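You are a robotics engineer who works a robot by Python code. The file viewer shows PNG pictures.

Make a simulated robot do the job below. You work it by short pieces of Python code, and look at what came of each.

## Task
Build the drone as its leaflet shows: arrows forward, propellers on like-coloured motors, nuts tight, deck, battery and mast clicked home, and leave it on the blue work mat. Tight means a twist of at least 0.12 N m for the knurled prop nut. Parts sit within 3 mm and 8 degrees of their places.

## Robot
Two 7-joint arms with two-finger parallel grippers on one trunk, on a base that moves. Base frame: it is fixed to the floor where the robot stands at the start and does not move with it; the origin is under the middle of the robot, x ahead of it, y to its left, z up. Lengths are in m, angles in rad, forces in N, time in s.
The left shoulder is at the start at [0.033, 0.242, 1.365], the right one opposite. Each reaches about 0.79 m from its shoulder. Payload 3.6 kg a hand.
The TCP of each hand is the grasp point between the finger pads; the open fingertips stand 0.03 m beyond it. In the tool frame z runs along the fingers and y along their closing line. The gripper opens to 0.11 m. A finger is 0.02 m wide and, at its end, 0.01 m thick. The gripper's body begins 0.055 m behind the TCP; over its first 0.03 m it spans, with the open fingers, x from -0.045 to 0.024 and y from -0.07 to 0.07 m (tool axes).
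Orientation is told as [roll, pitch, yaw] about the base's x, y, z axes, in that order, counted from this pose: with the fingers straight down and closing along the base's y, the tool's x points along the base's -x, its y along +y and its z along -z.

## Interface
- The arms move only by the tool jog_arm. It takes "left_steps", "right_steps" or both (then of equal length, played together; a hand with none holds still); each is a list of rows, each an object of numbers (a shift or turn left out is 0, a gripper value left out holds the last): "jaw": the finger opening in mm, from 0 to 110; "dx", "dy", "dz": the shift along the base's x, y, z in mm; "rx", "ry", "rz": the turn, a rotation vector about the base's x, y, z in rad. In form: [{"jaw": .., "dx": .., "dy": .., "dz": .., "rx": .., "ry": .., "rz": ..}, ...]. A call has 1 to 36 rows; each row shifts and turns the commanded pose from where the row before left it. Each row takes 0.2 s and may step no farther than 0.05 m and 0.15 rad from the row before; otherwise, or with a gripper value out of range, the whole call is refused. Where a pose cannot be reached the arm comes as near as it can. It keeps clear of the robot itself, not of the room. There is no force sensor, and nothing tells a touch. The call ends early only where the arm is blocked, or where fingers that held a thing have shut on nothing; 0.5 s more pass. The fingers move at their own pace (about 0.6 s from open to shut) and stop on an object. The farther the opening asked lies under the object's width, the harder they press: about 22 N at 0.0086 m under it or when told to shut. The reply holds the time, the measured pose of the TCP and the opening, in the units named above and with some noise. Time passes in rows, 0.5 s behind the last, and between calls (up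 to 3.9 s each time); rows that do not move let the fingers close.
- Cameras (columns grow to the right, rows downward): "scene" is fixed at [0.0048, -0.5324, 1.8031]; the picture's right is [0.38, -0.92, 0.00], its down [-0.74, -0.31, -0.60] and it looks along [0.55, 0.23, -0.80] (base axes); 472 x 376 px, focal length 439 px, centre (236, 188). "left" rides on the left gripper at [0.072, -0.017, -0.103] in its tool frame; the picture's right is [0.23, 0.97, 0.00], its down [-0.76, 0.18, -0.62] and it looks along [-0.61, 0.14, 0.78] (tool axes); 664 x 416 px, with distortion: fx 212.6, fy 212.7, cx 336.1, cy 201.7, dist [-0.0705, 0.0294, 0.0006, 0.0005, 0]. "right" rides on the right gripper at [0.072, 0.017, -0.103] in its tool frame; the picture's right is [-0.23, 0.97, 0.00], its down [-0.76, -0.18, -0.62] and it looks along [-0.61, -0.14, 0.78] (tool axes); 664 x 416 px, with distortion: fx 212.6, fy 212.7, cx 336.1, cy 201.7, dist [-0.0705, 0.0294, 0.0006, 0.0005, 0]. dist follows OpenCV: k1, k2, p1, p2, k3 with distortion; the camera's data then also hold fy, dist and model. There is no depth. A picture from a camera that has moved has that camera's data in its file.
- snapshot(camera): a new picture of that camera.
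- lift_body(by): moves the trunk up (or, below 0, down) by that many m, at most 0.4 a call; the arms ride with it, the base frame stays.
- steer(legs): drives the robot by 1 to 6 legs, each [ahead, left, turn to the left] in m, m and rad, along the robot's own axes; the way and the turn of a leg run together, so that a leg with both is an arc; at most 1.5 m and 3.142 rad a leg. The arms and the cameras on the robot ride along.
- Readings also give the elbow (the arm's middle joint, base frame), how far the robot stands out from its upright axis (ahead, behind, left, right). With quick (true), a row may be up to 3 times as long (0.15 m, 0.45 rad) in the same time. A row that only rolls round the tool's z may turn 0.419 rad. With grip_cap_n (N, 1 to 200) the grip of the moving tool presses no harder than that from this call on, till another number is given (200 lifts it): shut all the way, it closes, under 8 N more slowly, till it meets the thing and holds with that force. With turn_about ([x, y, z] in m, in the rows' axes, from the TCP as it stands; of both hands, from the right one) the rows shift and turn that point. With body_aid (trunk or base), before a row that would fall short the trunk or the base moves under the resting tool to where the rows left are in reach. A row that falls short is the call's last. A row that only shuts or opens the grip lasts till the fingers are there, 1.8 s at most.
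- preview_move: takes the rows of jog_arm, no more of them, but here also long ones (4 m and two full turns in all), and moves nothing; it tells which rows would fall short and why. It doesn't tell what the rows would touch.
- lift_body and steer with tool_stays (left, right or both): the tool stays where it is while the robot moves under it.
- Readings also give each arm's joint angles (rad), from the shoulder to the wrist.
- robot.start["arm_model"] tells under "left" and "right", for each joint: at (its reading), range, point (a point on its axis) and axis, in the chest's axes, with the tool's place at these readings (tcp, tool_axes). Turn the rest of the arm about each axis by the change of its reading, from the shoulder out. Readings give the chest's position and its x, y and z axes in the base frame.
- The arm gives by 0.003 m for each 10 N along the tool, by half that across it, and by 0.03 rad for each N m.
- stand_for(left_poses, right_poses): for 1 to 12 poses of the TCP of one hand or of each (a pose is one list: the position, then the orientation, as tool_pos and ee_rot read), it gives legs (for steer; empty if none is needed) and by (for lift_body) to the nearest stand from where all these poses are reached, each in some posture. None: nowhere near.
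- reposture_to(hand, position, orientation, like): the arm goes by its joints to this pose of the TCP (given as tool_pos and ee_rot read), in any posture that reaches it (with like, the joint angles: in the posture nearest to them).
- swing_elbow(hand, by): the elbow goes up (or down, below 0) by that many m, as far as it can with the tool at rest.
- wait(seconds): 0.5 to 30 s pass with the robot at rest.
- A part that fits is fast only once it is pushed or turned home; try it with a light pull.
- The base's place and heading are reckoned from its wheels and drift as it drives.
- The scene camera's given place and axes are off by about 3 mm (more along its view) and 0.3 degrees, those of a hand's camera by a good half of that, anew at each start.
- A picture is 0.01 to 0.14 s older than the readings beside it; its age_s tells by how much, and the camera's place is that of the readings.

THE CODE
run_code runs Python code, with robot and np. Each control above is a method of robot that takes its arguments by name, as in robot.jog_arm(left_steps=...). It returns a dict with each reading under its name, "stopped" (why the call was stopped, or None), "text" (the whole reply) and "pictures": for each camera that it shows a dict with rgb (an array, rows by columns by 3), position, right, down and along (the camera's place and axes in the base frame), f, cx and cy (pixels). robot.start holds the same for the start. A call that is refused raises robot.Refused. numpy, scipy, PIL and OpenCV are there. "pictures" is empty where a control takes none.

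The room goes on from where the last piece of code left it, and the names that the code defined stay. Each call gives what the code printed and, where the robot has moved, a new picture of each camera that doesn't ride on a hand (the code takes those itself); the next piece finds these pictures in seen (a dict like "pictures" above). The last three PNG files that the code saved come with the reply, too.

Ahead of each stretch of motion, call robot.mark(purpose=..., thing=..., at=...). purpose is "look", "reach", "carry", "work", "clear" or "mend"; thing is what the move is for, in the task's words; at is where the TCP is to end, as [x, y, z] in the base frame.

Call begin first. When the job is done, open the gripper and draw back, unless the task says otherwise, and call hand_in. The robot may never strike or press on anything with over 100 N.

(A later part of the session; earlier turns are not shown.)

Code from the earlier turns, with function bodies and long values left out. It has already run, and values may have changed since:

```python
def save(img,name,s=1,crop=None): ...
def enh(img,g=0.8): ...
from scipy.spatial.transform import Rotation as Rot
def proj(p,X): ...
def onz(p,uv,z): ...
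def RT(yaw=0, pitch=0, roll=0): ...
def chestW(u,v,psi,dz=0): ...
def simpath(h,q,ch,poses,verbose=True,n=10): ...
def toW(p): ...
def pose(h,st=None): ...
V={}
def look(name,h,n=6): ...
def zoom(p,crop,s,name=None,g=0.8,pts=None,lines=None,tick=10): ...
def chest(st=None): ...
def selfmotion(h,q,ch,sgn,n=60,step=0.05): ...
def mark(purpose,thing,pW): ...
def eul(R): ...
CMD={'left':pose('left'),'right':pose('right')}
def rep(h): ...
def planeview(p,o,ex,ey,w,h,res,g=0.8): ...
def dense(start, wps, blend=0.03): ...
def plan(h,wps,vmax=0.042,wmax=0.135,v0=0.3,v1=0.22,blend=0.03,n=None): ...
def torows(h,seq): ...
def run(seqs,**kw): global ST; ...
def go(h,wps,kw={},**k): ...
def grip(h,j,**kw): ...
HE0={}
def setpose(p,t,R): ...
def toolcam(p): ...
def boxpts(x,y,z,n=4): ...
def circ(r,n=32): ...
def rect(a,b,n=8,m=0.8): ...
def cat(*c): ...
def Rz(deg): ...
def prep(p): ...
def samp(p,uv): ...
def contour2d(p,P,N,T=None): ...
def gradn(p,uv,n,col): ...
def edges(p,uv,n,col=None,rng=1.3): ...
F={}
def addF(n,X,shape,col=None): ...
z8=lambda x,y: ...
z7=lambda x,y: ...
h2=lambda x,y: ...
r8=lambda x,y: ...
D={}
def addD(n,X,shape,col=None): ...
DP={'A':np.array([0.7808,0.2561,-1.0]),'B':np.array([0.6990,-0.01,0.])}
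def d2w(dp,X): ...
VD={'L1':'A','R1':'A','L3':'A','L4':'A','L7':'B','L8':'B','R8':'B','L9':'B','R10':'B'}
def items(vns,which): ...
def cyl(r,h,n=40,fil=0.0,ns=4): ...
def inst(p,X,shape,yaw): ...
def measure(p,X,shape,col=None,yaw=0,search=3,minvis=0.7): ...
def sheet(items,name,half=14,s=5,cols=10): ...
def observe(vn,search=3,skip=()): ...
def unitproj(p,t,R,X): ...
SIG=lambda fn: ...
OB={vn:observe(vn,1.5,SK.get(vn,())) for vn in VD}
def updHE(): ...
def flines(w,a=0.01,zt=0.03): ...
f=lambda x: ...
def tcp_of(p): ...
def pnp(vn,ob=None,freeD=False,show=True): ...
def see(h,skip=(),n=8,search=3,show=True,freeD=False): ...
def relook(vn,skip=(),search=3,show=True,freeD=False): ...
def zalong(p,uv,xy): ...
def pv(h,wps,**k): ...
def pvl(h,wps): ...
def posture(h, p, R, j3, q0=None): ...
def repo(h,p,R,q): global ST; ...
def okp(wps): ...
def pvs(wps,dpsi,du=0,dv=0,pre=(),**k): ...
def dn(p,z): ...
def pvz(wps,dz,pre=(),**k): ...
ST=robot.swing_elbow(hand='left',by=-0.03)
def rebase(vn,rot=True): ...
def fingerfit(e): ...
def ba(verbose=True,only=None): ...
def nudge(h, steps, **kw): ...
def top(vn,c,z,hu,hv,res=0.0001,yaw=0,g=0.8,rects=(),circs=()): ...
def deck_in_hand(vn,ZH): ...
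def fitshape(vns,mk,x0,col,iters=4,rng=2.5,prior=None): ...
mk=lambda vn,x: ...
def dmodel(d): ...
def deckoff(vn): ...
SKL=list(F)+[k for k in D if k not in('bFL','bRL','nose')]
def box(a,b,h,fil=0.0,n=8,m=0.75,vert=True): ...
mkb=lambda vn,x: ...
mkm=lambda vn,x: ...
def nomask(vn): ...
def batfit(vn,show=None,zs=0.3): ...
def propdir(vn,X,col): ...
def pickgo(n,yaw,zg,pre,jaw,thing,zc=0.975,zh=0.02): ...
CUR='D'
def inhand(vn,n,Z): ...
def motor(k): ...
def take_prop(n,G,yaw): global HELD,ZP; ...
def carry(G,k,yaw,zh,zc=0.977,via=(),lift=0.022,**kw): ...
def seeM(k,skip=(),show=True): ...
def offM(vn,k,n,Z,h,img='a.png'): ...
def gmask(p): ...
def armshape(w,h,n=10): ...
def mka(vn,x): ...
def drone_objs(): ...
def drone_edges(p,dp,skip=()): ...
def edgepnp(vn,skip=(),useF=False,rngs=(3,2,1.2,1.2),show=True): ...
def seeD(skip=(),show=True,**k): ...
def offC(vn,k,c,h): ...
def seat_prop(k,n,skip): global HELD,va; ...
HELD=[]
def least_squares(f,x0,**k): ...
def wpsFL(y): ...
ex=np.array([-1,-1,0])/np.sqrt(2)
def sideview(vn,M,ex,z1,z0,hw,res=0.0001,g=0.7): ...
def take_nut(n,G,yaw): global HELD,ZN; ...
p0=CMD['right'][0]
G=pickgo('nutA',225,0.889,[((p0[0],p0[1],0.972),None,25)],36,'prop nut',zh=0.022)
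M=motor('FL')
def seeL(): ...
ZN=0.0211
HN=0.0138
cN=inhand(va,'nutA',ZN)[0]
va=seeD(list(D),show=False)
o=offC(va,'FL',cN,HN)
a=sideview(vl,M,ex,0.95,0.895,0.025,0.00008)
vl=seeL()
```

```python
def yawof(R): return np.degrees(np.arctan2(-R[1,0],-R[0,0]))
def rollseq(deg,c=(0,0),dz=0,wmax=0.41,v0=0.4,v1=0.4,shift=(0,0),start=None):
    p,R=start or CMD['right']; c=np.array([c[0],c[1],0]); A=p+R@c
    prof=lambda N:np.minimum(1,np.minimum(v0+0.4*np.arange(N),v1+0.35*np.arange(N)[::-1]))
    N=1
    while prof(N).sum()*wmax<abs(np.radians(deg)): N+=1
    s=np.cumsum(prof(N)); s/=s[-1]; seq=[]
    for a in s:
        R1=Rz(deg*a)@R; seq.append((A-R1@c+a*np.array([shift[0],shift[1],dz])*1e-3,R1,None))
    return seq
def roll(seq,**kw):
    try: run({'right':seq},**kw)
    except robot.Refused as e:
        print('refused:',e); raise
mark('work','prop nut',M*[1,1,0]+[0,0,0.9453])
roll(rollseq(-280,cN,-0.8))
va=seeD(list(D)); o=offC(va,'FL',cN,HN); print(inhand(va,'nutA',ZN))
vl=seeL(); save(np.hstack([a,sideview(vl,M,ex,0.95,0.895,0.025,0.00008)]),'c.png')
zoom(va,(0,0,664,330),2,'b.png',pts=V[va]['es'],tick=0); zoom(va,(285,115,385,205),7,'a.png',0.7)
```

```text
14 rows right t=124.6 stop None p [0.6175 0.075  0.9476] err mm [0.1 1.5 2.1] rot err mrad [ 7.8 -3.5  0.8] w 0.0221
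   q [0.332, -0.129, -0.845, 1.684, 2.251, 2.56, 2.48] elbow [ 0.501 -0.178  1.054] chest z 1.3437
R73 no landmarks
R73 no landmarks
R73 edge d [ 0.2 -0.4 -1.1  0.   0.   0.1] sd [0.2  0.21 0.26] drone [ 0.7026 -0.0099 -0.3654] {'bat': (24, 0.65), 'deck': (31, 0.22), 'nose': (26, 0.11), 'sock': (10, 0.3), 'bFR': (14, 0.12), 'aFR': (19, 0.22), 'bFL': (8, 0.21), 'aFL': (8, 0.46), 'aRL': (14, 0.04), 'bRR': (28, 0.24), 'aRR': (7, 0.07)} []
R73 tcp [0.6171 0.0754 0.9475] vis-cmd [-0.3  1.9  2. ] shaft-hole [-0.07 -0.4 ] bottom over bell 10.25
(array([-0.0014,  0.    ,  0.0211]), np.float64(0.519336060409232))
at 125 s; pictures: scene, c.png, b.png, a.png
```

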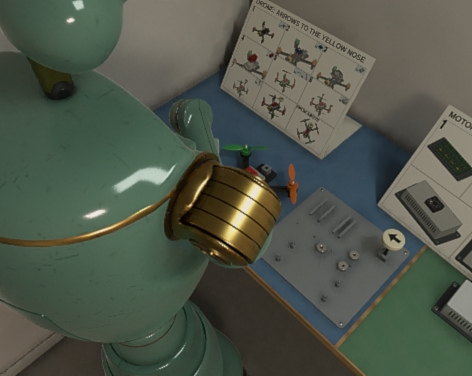

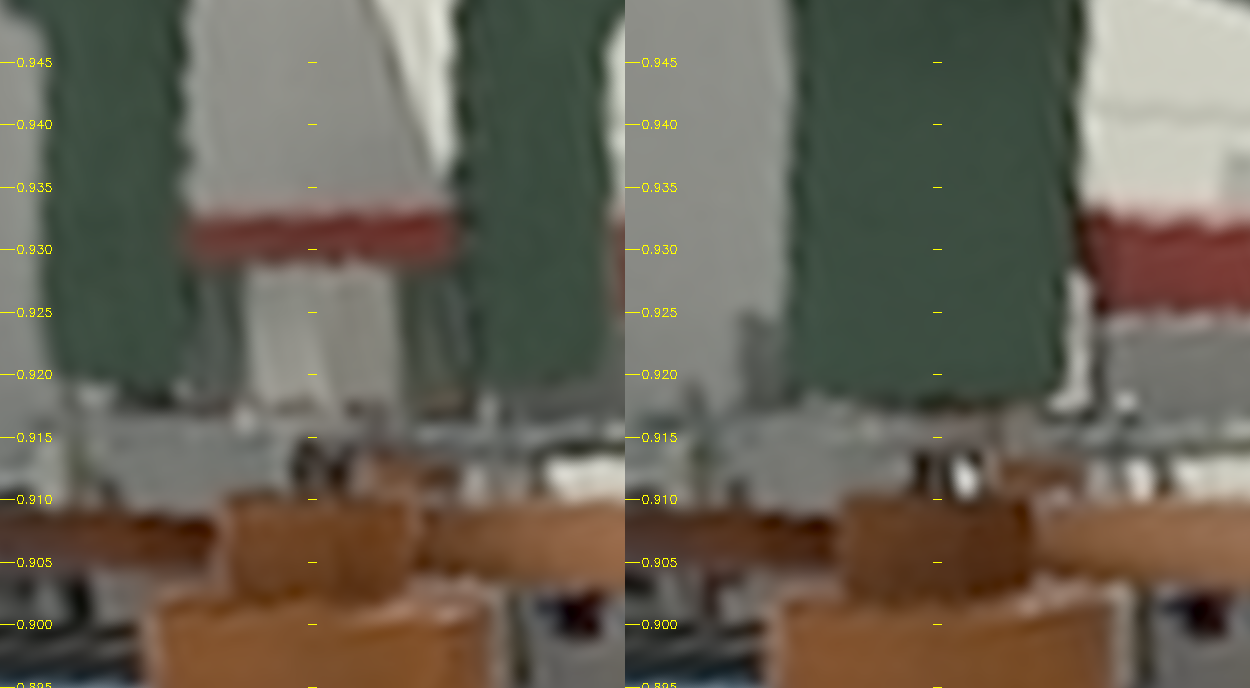

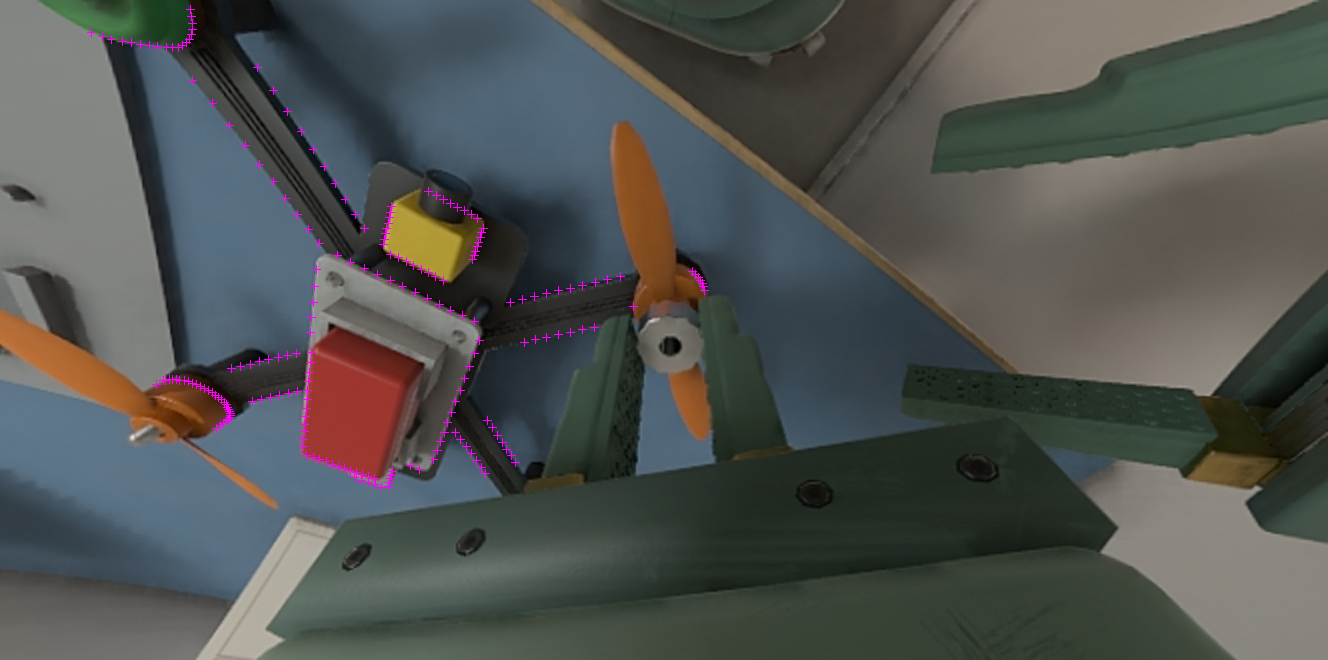

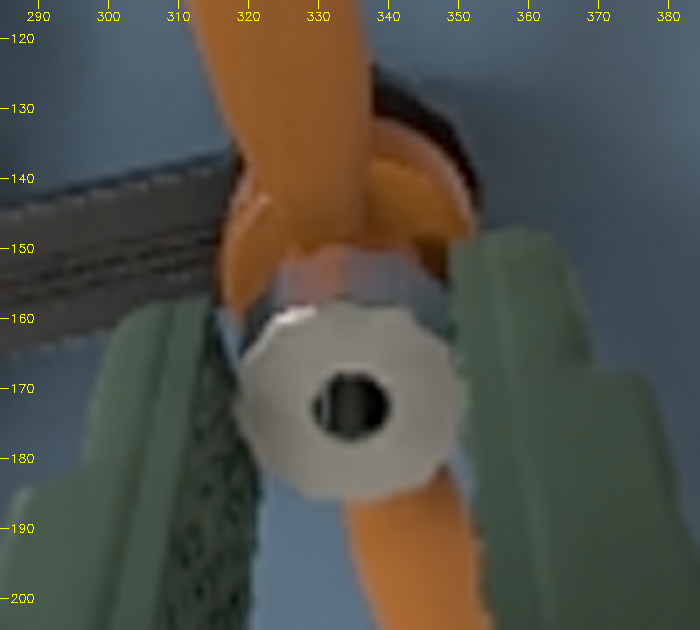

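```python
def windback(k,bias,z,y1=335,jaw=32):
    grip('right',jaw,quiet=True)
    p,R=CMD['right']; y0=yawof(R)%360; M=motor(k)
    roll(rollseq(y1-y0,(0,0),(z-p[2])*1e3,shift=(M[:2]-p[:2])*1e3-bias),quiet=True)
def nutz(vn,k,z0=0.926):
    p=V[vn]; q=nomask(vn); M=motor(k); P,N=cat(circ(0.0106,36),circ(0.0035,24))
    m=measure(q,np.array([M[0],M[1],z0]),(P,N),None,0,4)
    return zalong(p,m[0],M)
windback('FL',np.array([-0.35,1.7]),0.9448)
va=seeD(list(D),show=False); o=offC(va,'FL',np.zeros(3),0); print('nut top',nutz(va,'FL'))
vl=seeL(); save(np.hstack([a,sideview(vl,M,ex,0.95,0.895,0.025,0.00008)]),'c.png'); zoom(va,(285,115,385,205),7,'a.png',0.7)
```

```text
R74 no landmarks
R74 no landmarks
R74 tcp [0.6176 0.0756 0.946 ] vis-cmd [-0.7  1.5  1.2] shaft-hole [ 0.13 -0.09] bottom over bell 43.66
nut top (np.float64(0.9284), array([0.2, 0. ]))
at 129 s; pictures: scene, c.png, a.png
```

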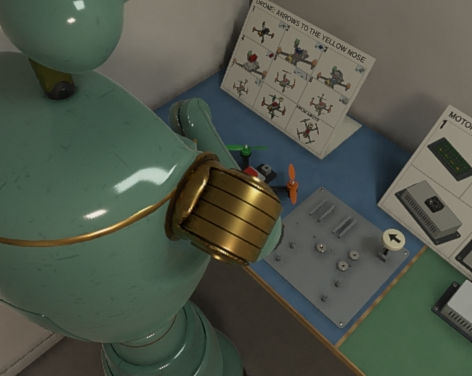

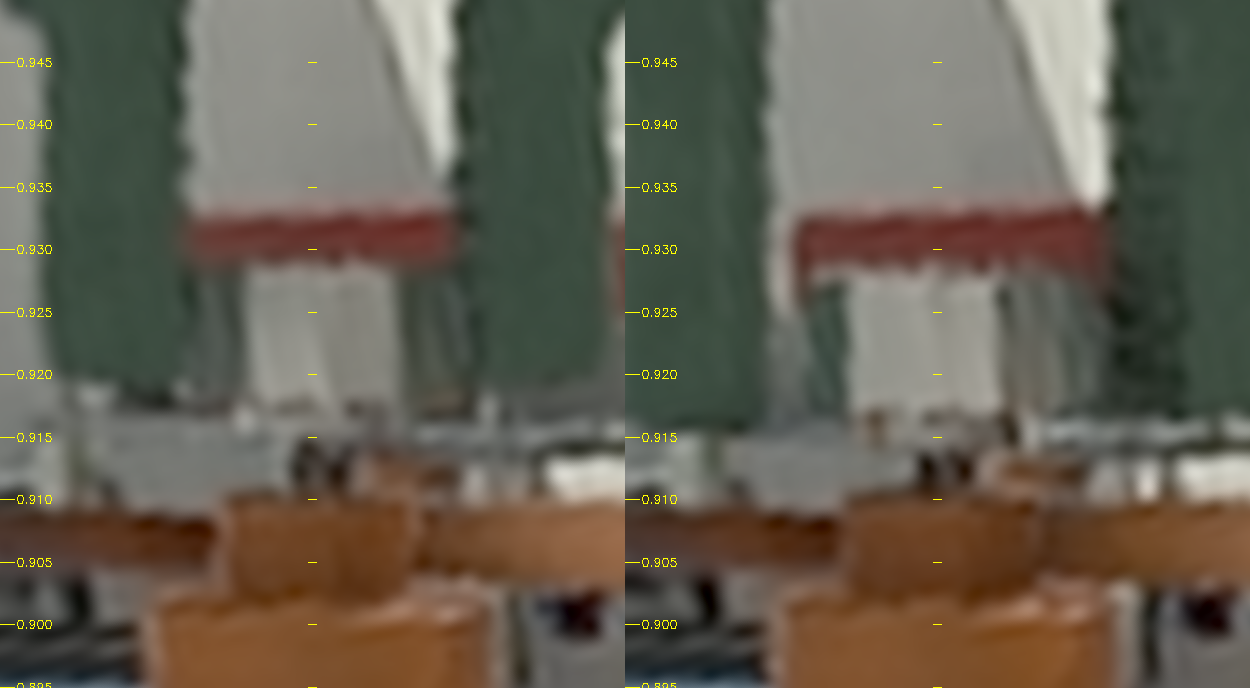

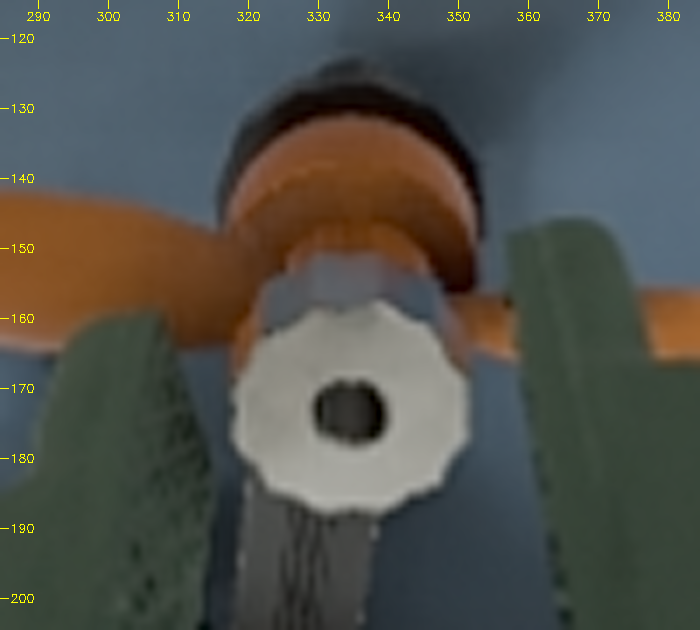

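```python
def nut_side(vn):
    M=motor('FL'); im=planeview(vn,np.array([M[0],M[1],0.937])-0.004*ex,ex,(0,0,-1),0.008,0.03,0.0001,1.0).mean(1); z=0.937-np.arange(len(im))*1e-4
    g=np.gradient(im[:,1]); k=(z<0.9305)&(z>0.9235); k2=(z>0.9305); k3=z<0.9125
    return [round(float(a),4) for a in (z[k][g[k].argmax()],z[k2][g[k2].argmin()])]
print([(v,nut_side(v)) for v in ['L22','L23',vl]])
_pnp=pnp
def pnp(vn,ob=None,freeD=False,show=True):
    if not OB[vn]: return DP[VD[vn]]
    return _pnp(vn,ob,freeD,show)
grip('right',12,quiet=True)
roll(rollseq(-300,(0,0),-1.3),quiet=True)
va=seeD(list(D),show=False); o=offC(va,'FL',np.zeros(3),0); print('nut top',nutz(va,'FL'),DP[CUR])
windback('FL',np.array([-0.45,1.6]),0.9442)
va=seeD(list(D),show=False); o=offC(va,'FL',np.zeros(3),0); print('nut top',nutz(va,'FL'))
vl=seeL(); print(nut_side(vl)); save(np.hstack([a,sideview(vl,M,ex,0.95,0.895,0.025,0.00008)]),'c.png'); zoom(va,(285,115,385,205),7,'a.png',0.7)
```

```text
[('L22', [0.9287, 0.9329]), ('L23', [0.9288, 0.9331]), ('L25', [0.928, 0.933])]
R75 tcp [0.6184 0.0766 0.9445] vis-cmd [0.1 2.5 1. ] shaft-hole [ 0.13 -0.2 ] bottom over bell 42.16
nut top (np.float64(0.927), array([-0., -0.])) [ 0.7026 -0.0099 -0.7513]
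R76 tcp [0.6186 0.0768 0.9451] vis-cmd [-0.4  2.   0.9] shaft-hole [-0.36 -0.72] bottom over bell 42.69
nut top (np.float64(0.9275), array([-0.1, -0. ]))
[0.9267, 0.9329]
at 137 s; pictures: scene, c.png, a.png
```

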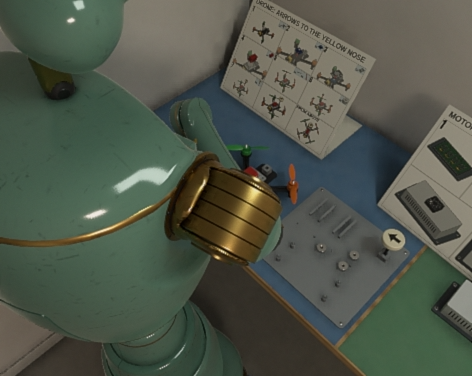

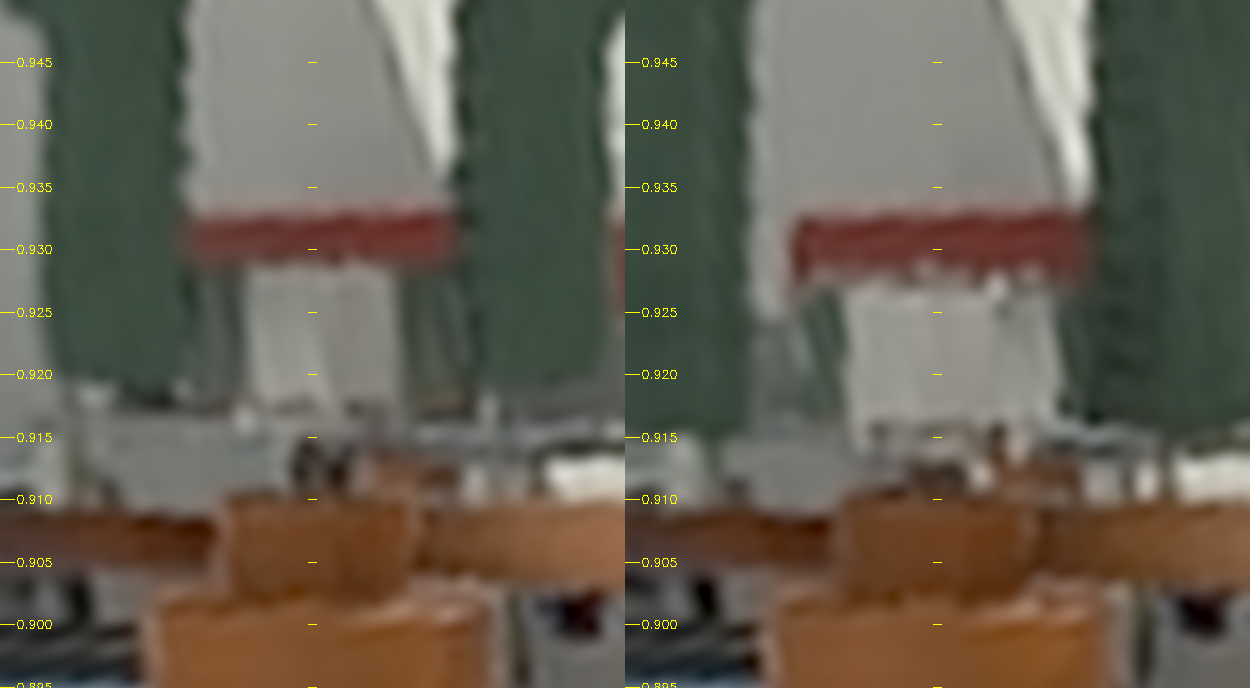

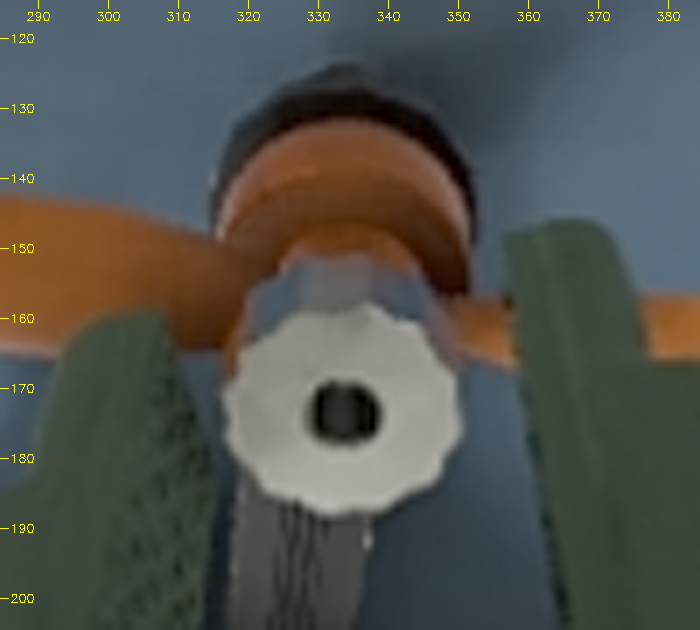

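```python
grip('right',12,quiet=True)
roll(rollseq(-300,(0,0),-1.2),quiet=True)
va=seeD(list(D),show=False); o=offC(va,'FL',np.zeros(3),0); print('nut top',nutz(va,'FL'),DP[CUR])
windback('FL',np.array([-0.35,2.0]),0.9435)
va=seeD(list(D),show=False); o=offC(va,'FL',np.zeros(3),0); print('nut top',nutz(va,'FL'))
vl=seeL(); print(nut_side(vl)); save(np.hstack([a,sideview(vl,M,ex,0.95,0.895,0.025,0.00008)]),'c.png'); zoom(va,(285,115,385,205),7,'a.png',0.7)
print('left tcp',tcp_of(V[vl])[0],CMD['left'][0],V[vl]['dp'],motor('FL')); rep('left')
CH=chest(); M=motor('FL')
RH=RT(-45.5,63); PH=M*[1,1,0]+[0,0,0.8815]-RH[:,2]*(0.029-0.008); print(PH)
qs=simpath('left',ST['left_joint angles'],CH,[('pre',PH-RH[:,2]*0.03-[0,0,0.008],RH),('hold',PH,RH)])
print(pv('left',[(PH-RH[:,2]*0.03-[0,0,0.008],RH,44),(PH,)]))
```

```text
R77 tcp [0.6185 0.0765 0.9433] vis-cmd [-0.5  1.7  0.3] shaft-hole [-0.08 -0.25] bottom over bell 40.92
nut top (np.float64(0.9256), array([0.3, 0. ])) [ 0.7026 -0.0099 -0.6637]
R78 tcp [0.6179 0.0767 0.9433] vis-cmd [-0.9  2.5 -0.2] shaft-hole [ 0.25 -0.77] bottom over bell 40.92
nut top (np.float64(0.9262), array([0., 0.]))
[0.9259, 0.9328]
left tcp [0.5404 0.1488 0.9388] [0.5397 0.1483 0.9386] [ 0.7026 -0.0099 -0.3892] [0.6181 0.076  0.9024]
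left t=145.1 stop None p [0.541  0.1477 0.9417] err mm [ 1.2 -0.6  3.1] rot err mrad [-2.4 -0.1  0.4] w 0.0695
   q [-0.496, 0.478, -0.223, 2.126, 1.396, -0.82, -0.878] elbow [0.143 0.306 1.088] chest z 1.3428
[0.605  0.0893 0.891 ]
pre      err 0.0000 [-0.32  0.32 -0.34  1.88  1.36 -0.8  -0.99] elbow [0.19  0.269 1.053] max v 0.302
hold     err 0.0000 [-0.27  0.26 -0.37  1.82  1.3  -0.8  -0.97] elbow [0.208 0.252 1.044] max v 0.267
(5, 'every row is in reach')
at 145 s; pictures: scene, c.png, a.png
```

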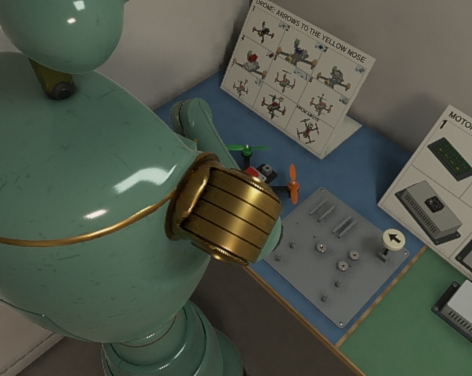

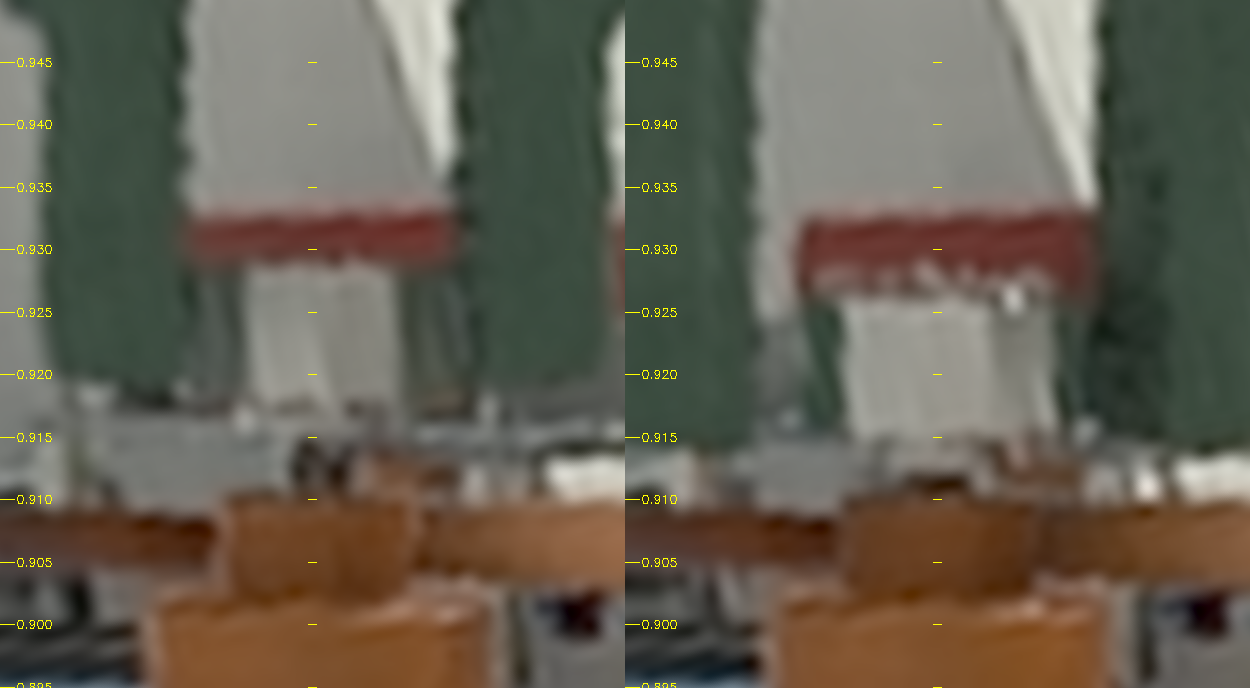

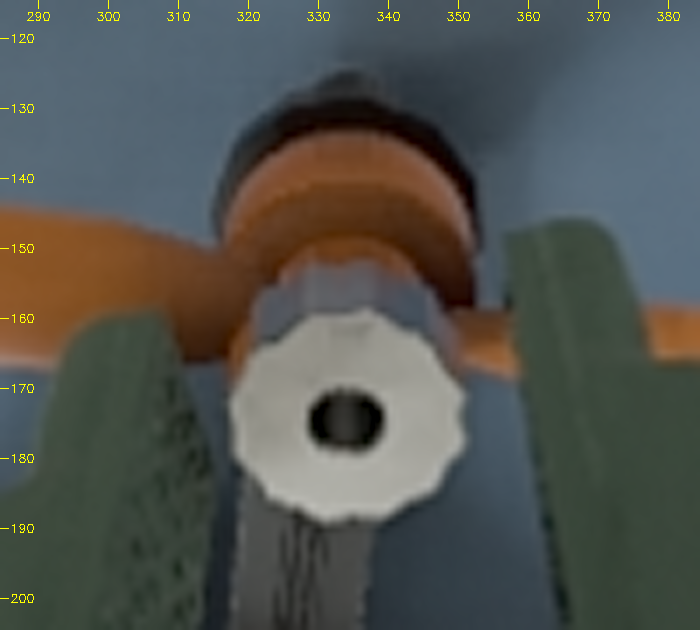

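```python
CMD['left']=(CMD['left'][0]+[0.0006,0.0003,0.0002],CMD['left'][1])
sl=plan('left',[(PH-RH[:,2]*0.03-[0,0,0.008],RH,44),(PH,)],vmax=0.025); sr=rollseq(-305,(0,0),-1.2)
a_l=sl+[(sl[-1][0],sl[-1][1],30.)]*len(sr); a_r=[(CMD['right'][0],CMD['right'][1],None)]*len(sl)+sr
t=robot.preview_move(left_steps=torows('left',a_l)[0],right_steps=torows('right',a_r)[0])['text']; print(t)
assert 'every row' in t
mark('reach','drone frame',PH)
run({'left':sl})
vl=seeL(); print(tcp_of(V[vl])[0]-PH)
va=seeD(list(D),show=False)
save(enh(V[vl]['rgb'])[::-1,::-1],'a.png',2,(100,140,560,416)); save(enh(V[va]['rgb']),'b.png',2,(100,0,560,280))
```

```text
every row is in reach
7 rows left t=146.8 stop None p [0.6052 0.0881 0.8925] err mm [ 0.1 -1.2  1.5] rot err mrad [-2.5  3.3  3.3] w 0.0436
   q [-0.269, 0.257, -0.374, 1.827, 1.299, -0.801, -0.956] elbow [0.209 0.253 1.043] chest z 1.3435
[ 0.0003 -0.0017  0.0015]
at 147 s; pictures: scene, a.png, b.png
```

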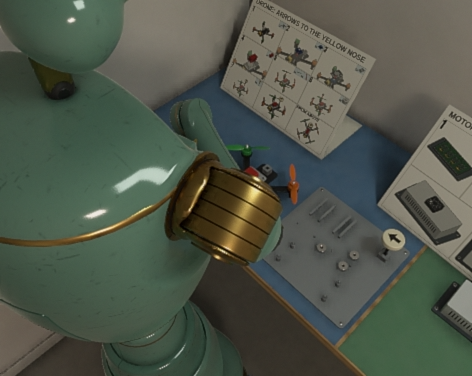

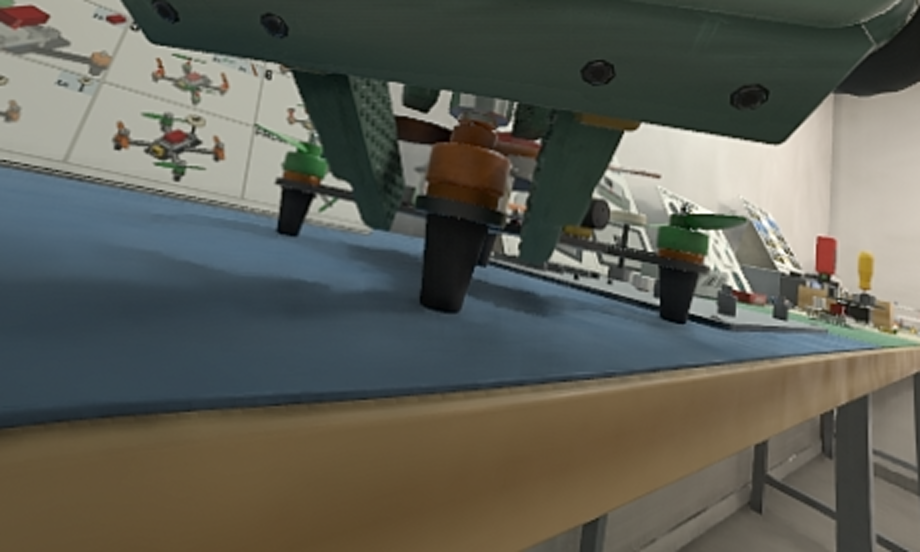

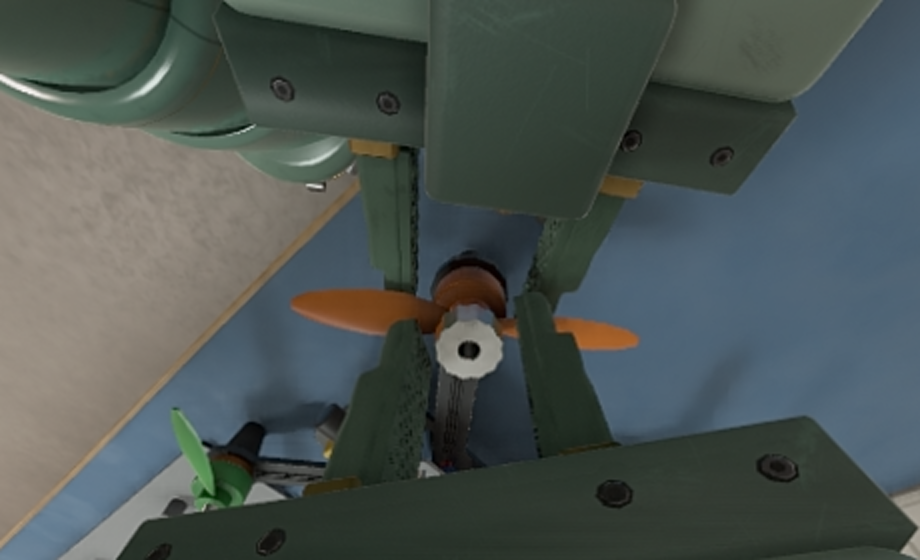

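```python
def flute(vn,k,z=None):
    p=V[vn]; prep(p); z=z or nutz(vn,k)[0]; M=motor(k); a=np.arange(180)*2*np.pi/180; N=np.c_[np.cos(a),np.sin(a),0*a]
    m=measure(nomask(vn),np.array([M[0],M[1],z]),cat(circ(0.0106,36),circ(0.0035,24)),None,0,3); c=onz(p,m[0],z)
    rs=np.arange(0.0095,0.0121,0.00005); im=samp(p,proj(p,(c+rs[None,:,None]*N[:,None]).reshape(-1,3))).reshape(180,-1,3)
    g=np.linalg.norm(np.gradient(im,axis=1),axis=2); r=rs[g.argmax(1)]; r=np.clip(r-np.median(r),-.0006,.0006)
    f=np.mean(r*np.exp(12j*a)); w=np.degrees(np.angle(f))/12
    return round(float(w%30),1),round(float((w-yawof(tcp_of(p)[1]))%30),1),round(float(abs(f)*2e3),2)
def status(k,tag):
    global va
    va=seeD(list(D),show=False); p=V[va]; t,R=tcp_of(p)
    e=lambda R_:Rot.from_matrix(R_@p['cmd'][1].T).as_rotvec()[2]*1e3
    print(tag,va,'yaw %.0f'%(yawof(p['cmd'][1])%360),'lag mrad: read %.1f cam %.1f'%(e(p['Rt']),e(p['given'][1]@HE0['right'][1].T)),'w',p['width'],'j7',p['q'][6],'flute(world,hand,amp)',flute(va,k),'top',float(nutz(va,k)[0]),'vis-cmd',((t-p['cmd'][0])*1e3).round(1),'off',((motor(k)-t)*1e3)[:2].round(1),'drone yaw %.2f'%DP[CUR][2])
    return va
mark('work','drone frame',PH)
grip('left',18)
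mark('work','prop nut',CMD['right'][0])
status('FL','open')
grip('right',12,quiet=True,grip_cap_n=14)
status('FL','gripped'); vl0=seeL()
roll(rollseq(-300,(0,0),-1.1),quiet=True)
status('FL','turned'); vl=seeL()
save(np.hstack([sideview(v,motor('FL'),ex,0.93,0.875,0.025,0.00008) for v in (vl0,vl)]),'c.png'); zoom(va,(0,0,664,330),2,'b.png',pts=V[va]['es'],tick=0)
```

```text
1 rows left t=147.8 stop None p [0.6046 0.0881 0.8927] err mm [-0.4 -1.2  1.7] rot err mrad [-2.8  3.6  2.4] w 0.0316
   q [-0.271, 0.258, -0.374, 1.829, 1.297, -0.801, -0.955] elbow [0.208 0.252 1.045] chest z 1.3435
open R80 yaw 335 lag mrad: read -0.5 cam 1.0 w 0.032 j7 -2.283 flute(world,hand,amp) (10.7, 5.6, 0.29) top 0.9266 vis-cmd [-1.1  2.  -0.3] off [ 0.2 -0.6] drone yaw -0.28
gripped R81 yaw 335 lag mrad: read -0.5 cam 0.1 w 0.0223 j7 -2.283 flute(world,hand,amp) (10.3, 5.3, 0.29) top 0.927 vis-cmd [-0.9  1.9 -0.1] off [-0.1 -0.5] drone yaw -0.26
turned R82 yaw 35 lag mrad: read -0.7 cam 0.6 w 0.0208 j7 2.7 flute(world,hand,amp) (27.6, 22.5, 0.21) top 0.9255 vis-cmd [-1.1  2.3  0.2] off [1.1 0.1] drone yaw -0.90
at 152 s; pictures: scene, c.png, b.png
```

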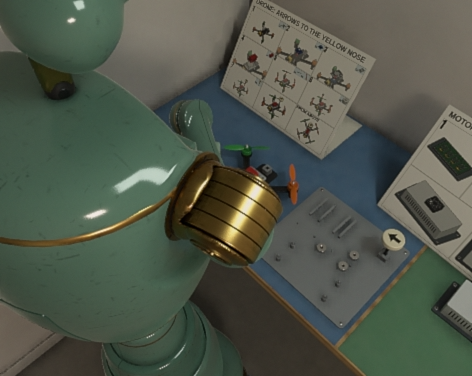

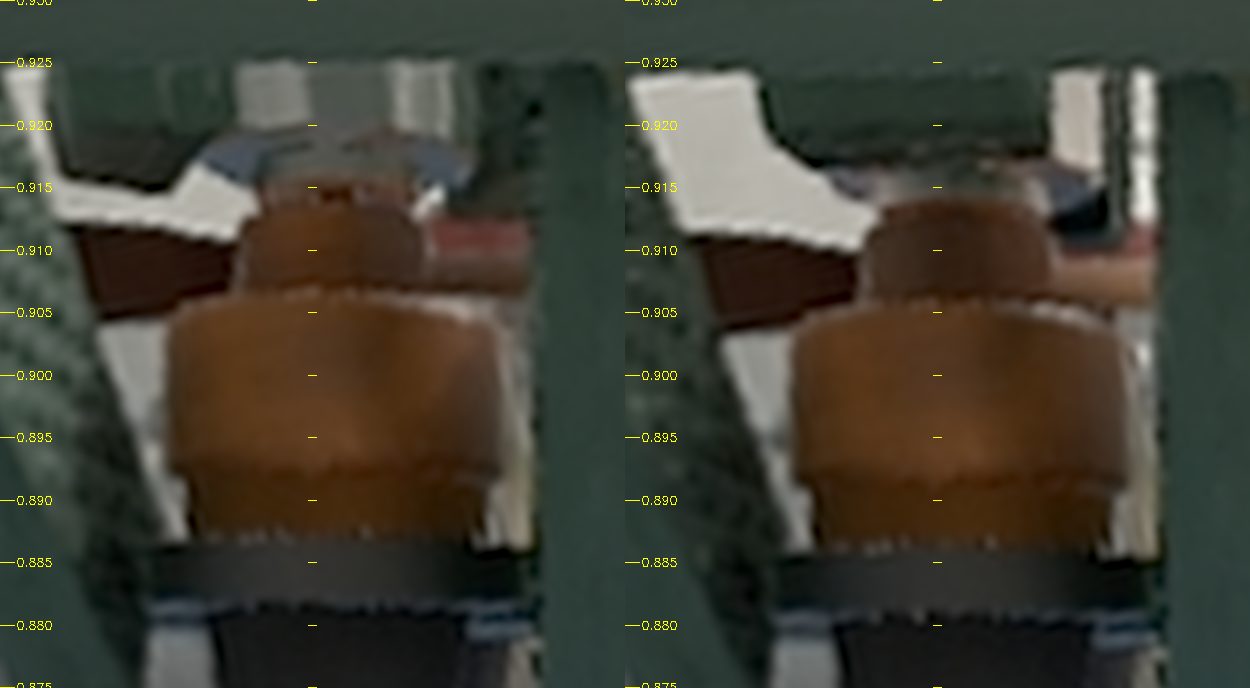

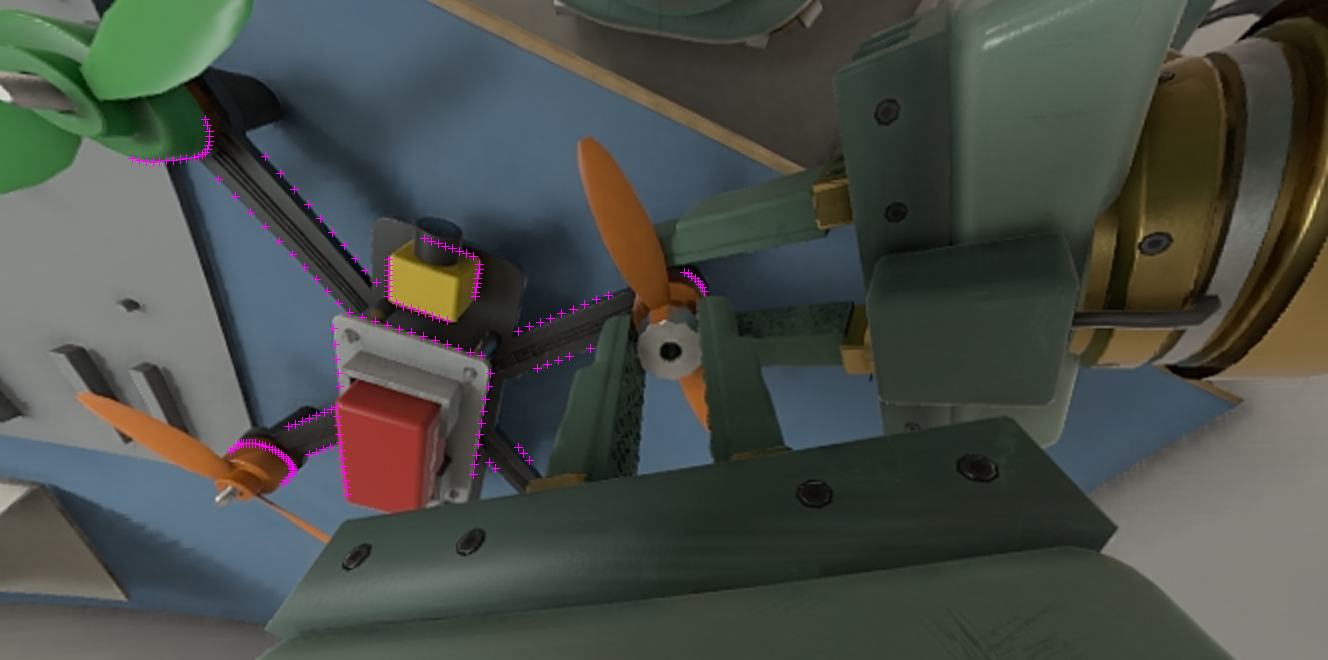

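```python
grip('right',31,quiet=True); status('FL','opened')
roll(rollseq(180,(0,0),0,shift=(0.4,-0.1)),quiet=True); status('FL','back')
grip('right',12,quiet=True); status('FL','gripped')
roll(rollseq(-80,(0,0),-0.2,wmax=0.3),quiet=True)
status('FL','turned'); vl0=vl; vl=seeL()
save(np.hstack([sideview(v,motor('FL'),ex,0.93,0.875,0.025,0.00008) for v in (vl0,vl)]),'c.png'); zoom(va,(0,0,664,330),2,'b.png',pts=V[va]['es'],tick=0)
```

```text
opened R83 yaw 35 lag mrad: read -2.7 cam -0.4 w 0.031 j7 2.7 flute(world,hand,amp) (27.6, 22.6, 0.26) top 0.9245 vis-cmd [-1.   2.3 -0.5] off [1.  0.1] drone yaw -0.94
back R84 yaw 215 lag mrad: read 3.9 cam 6.9 w 0.031 j7 -0.222 flute(world,hand,amp) (29.2, 23.8, 0.2) top 0.9257 vis-cmd [0.5 3.5 0.6] off [-0.9 -1. ] drone yaw -0.89
gripped R85 yaw 215 lag mrad: read 3.9 cam 6.0 w 0.0206 j7 -0.22 flute(world,hand,amp) (27.1, 21.8, 0.13) top 0.9253 vis-cmd [0.8 3.3 0.1] off [-1.3 -0.8] drone yaw -0.89
turned R86 yaw 135 lag mrad: read 2.0 cam 5.5 w 0.0206 j7 0.955 flute(world,hand,amp) (6.6, 21.3, 0.19) top 0.9252 vis-cmd [0.7 1.  0.7] off [-1.1  1.4] drone yaw -0.87
at 157 s; pictures: scene, c.png, b.png
```

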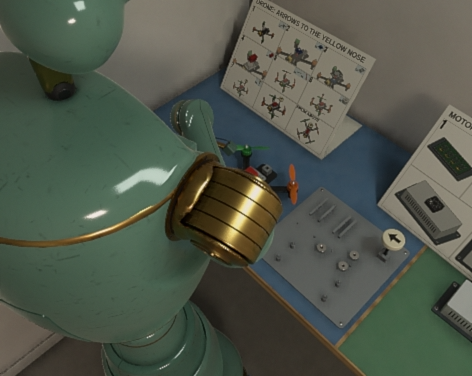

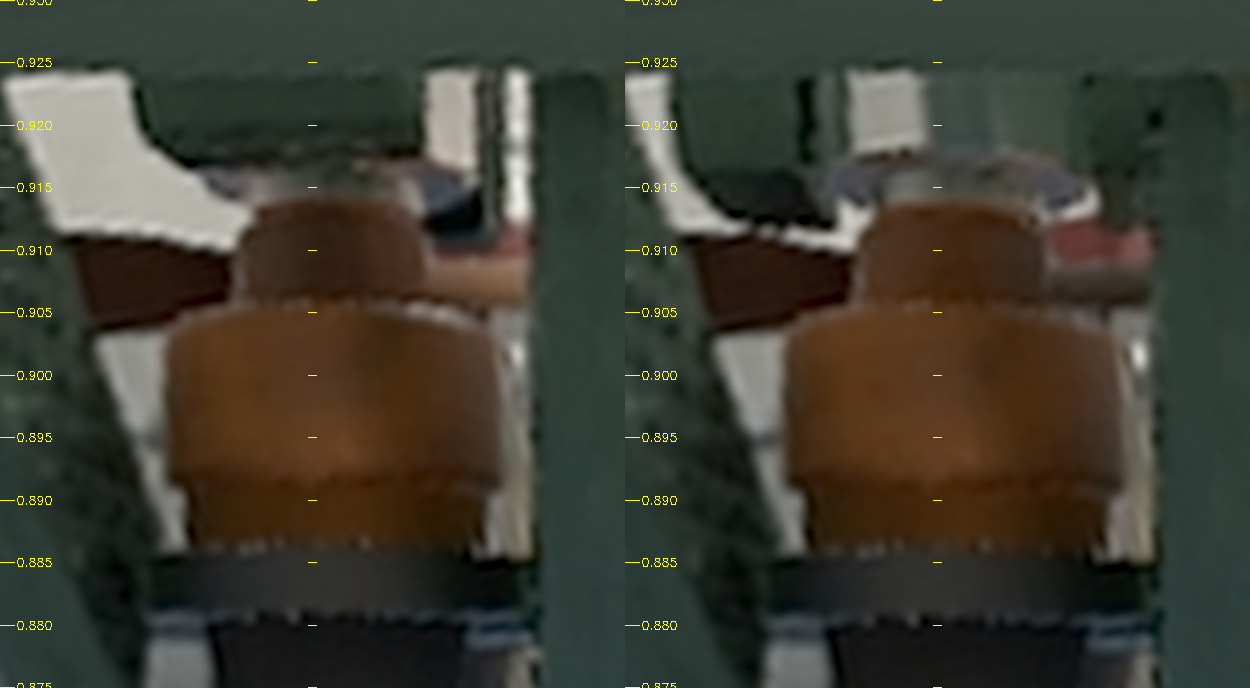

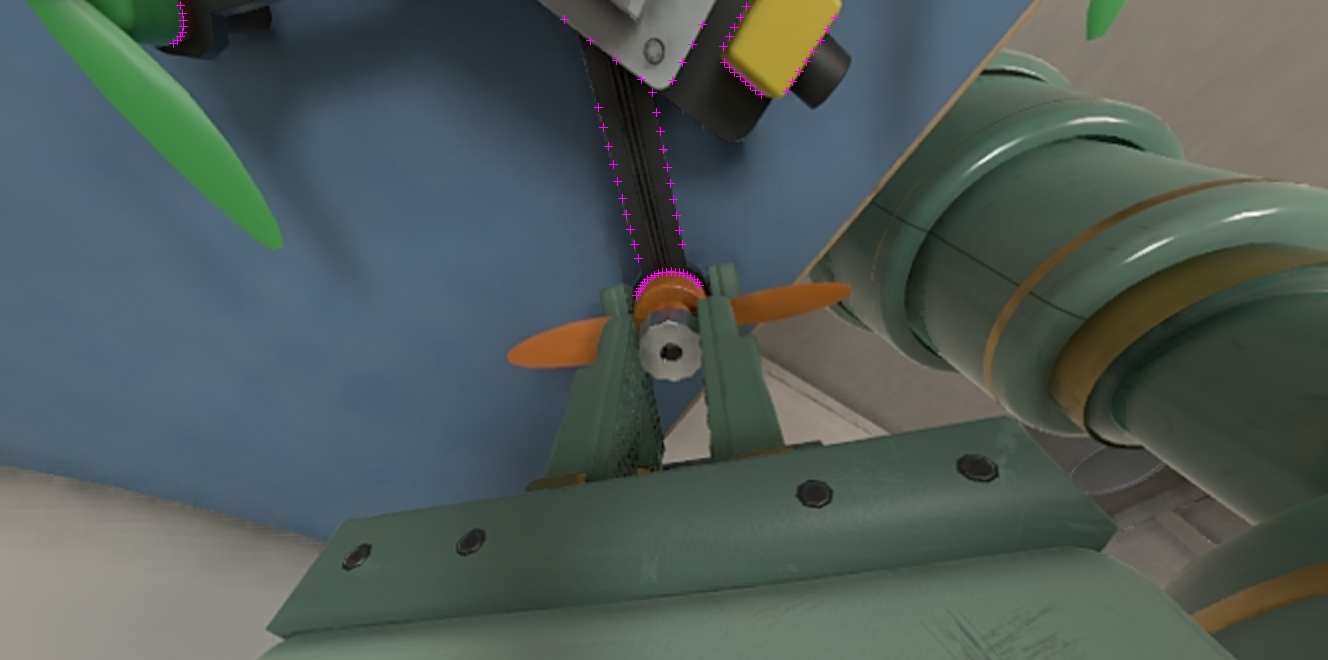

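```python
roll(rollseq(-50,(0,0),0,wmax=0.3),quiet=True)
status('FL','turned'); print('left',ST['left_width']); rep('left'); vl0=vl; vl=seeL()
save(np.hstack([sideview(v,motor('FL'),ex,0.93,0.875,0.025,0.00008) for v in (vl0,vl)]),'c.png'); zoom(va,(0,0,664,330),2,'b.png',pts=V[va]['es'],tick=0)
```

```text
turned R87 yaw 85 lag mrad: read 4.6 cam 5.5 w 0.0206 j7 1.813 flute(world,hand,amp) (17.1, 21.8, 0.22) top 0.9248 vis-cmd [-0.6  0.9  0.2] off [0.3 1.7] drone yaw -0.98
left 0.0316
left t=158.8 stop None p [0.6052 0.0898 0.8934] err mm [0.2 0.4 2.4] rot err mrad [-3.9  1.9 -1.7] w 0.0316
   q [-0.269, 0.26, -0.372, 1.829, 1.299, -0.803, -0.955] elbow [0.207 0.254 1.046] chest z 1.3448
at 159 s; pictures: scene, c.png, b.png
```

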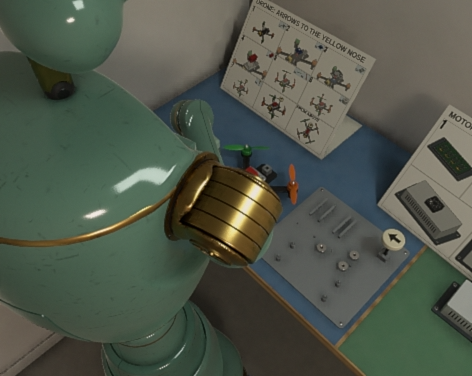

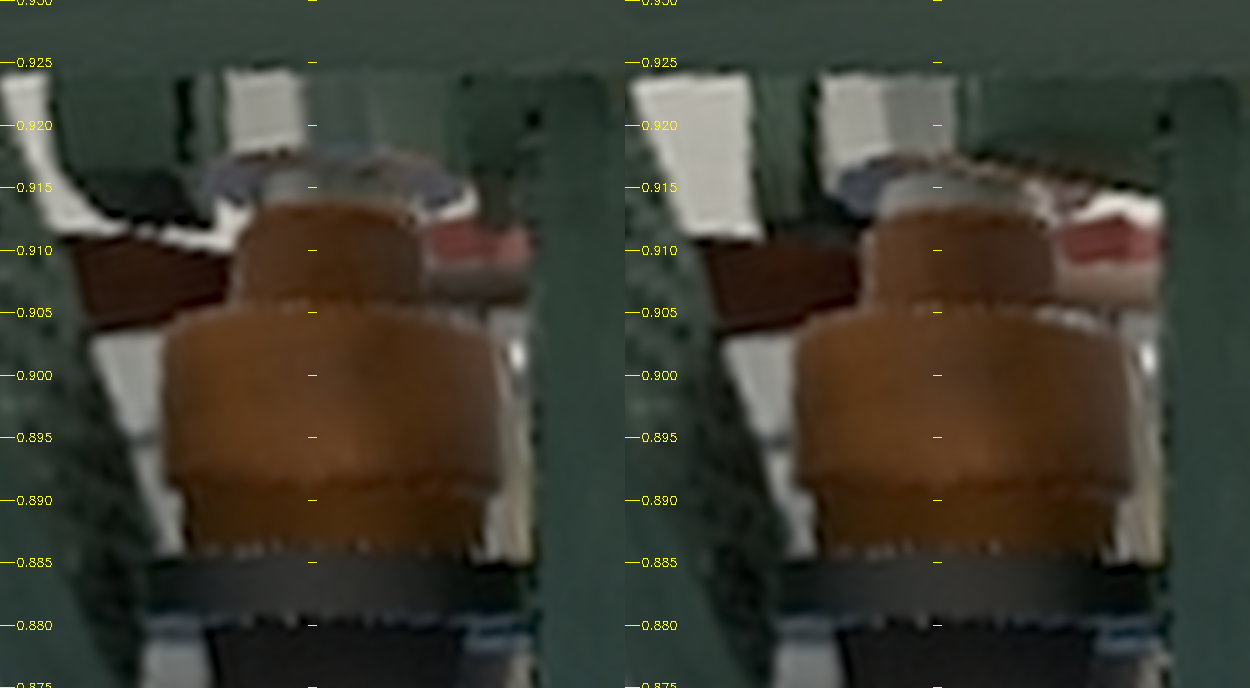

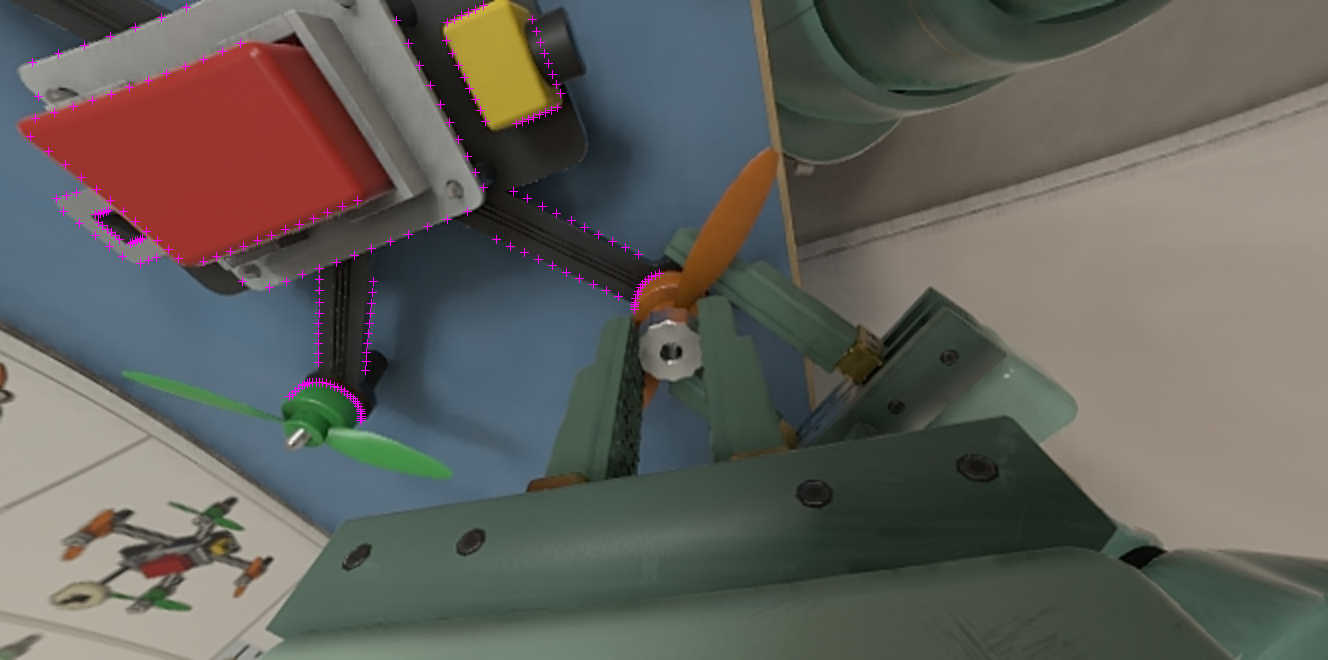

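```python
roll(rollseq(-55,(0,0),0,wmax=0.3,shift=(0,0.4)),quiet=True)
status('FL','turned'); rep('left'); vl0=vl; vl=seeL()
save(np.hstack([sideview(v,motor('FL'),ex,0.93,0.875,0.025,0.00008) for v in (vl0,vl)]),'c.png'); zoom(va,(0,0,664,330),2,'b.png',pts=V[va]['es'],tick=0)
```

```text
turned R88 yaw 30 lag mrad: read 7.5 cam 6.7 w 0.0206 j7 2.768 flute(world,hand,amp) (23.6, 23.2, 0.27) top 0.9245 vis-cmd [-1.6  1.8 -0.1] off [1.5 0.6] drone yaw -1.09
left t=160.1 stop None p [0.6057 0.0898 0.8934] err mm [0.7 0.5 2.4] rot err mrad [-3.3  1.2  0. ] w 0.0316
   q [-0.269, 0.262, -0.372, 1.833, 1.299, -0.803, -0.953] elbow [0.205 0.256 1.046] chest z 1.3425
at 160 s; pictures: scene, c.png, b.png
```

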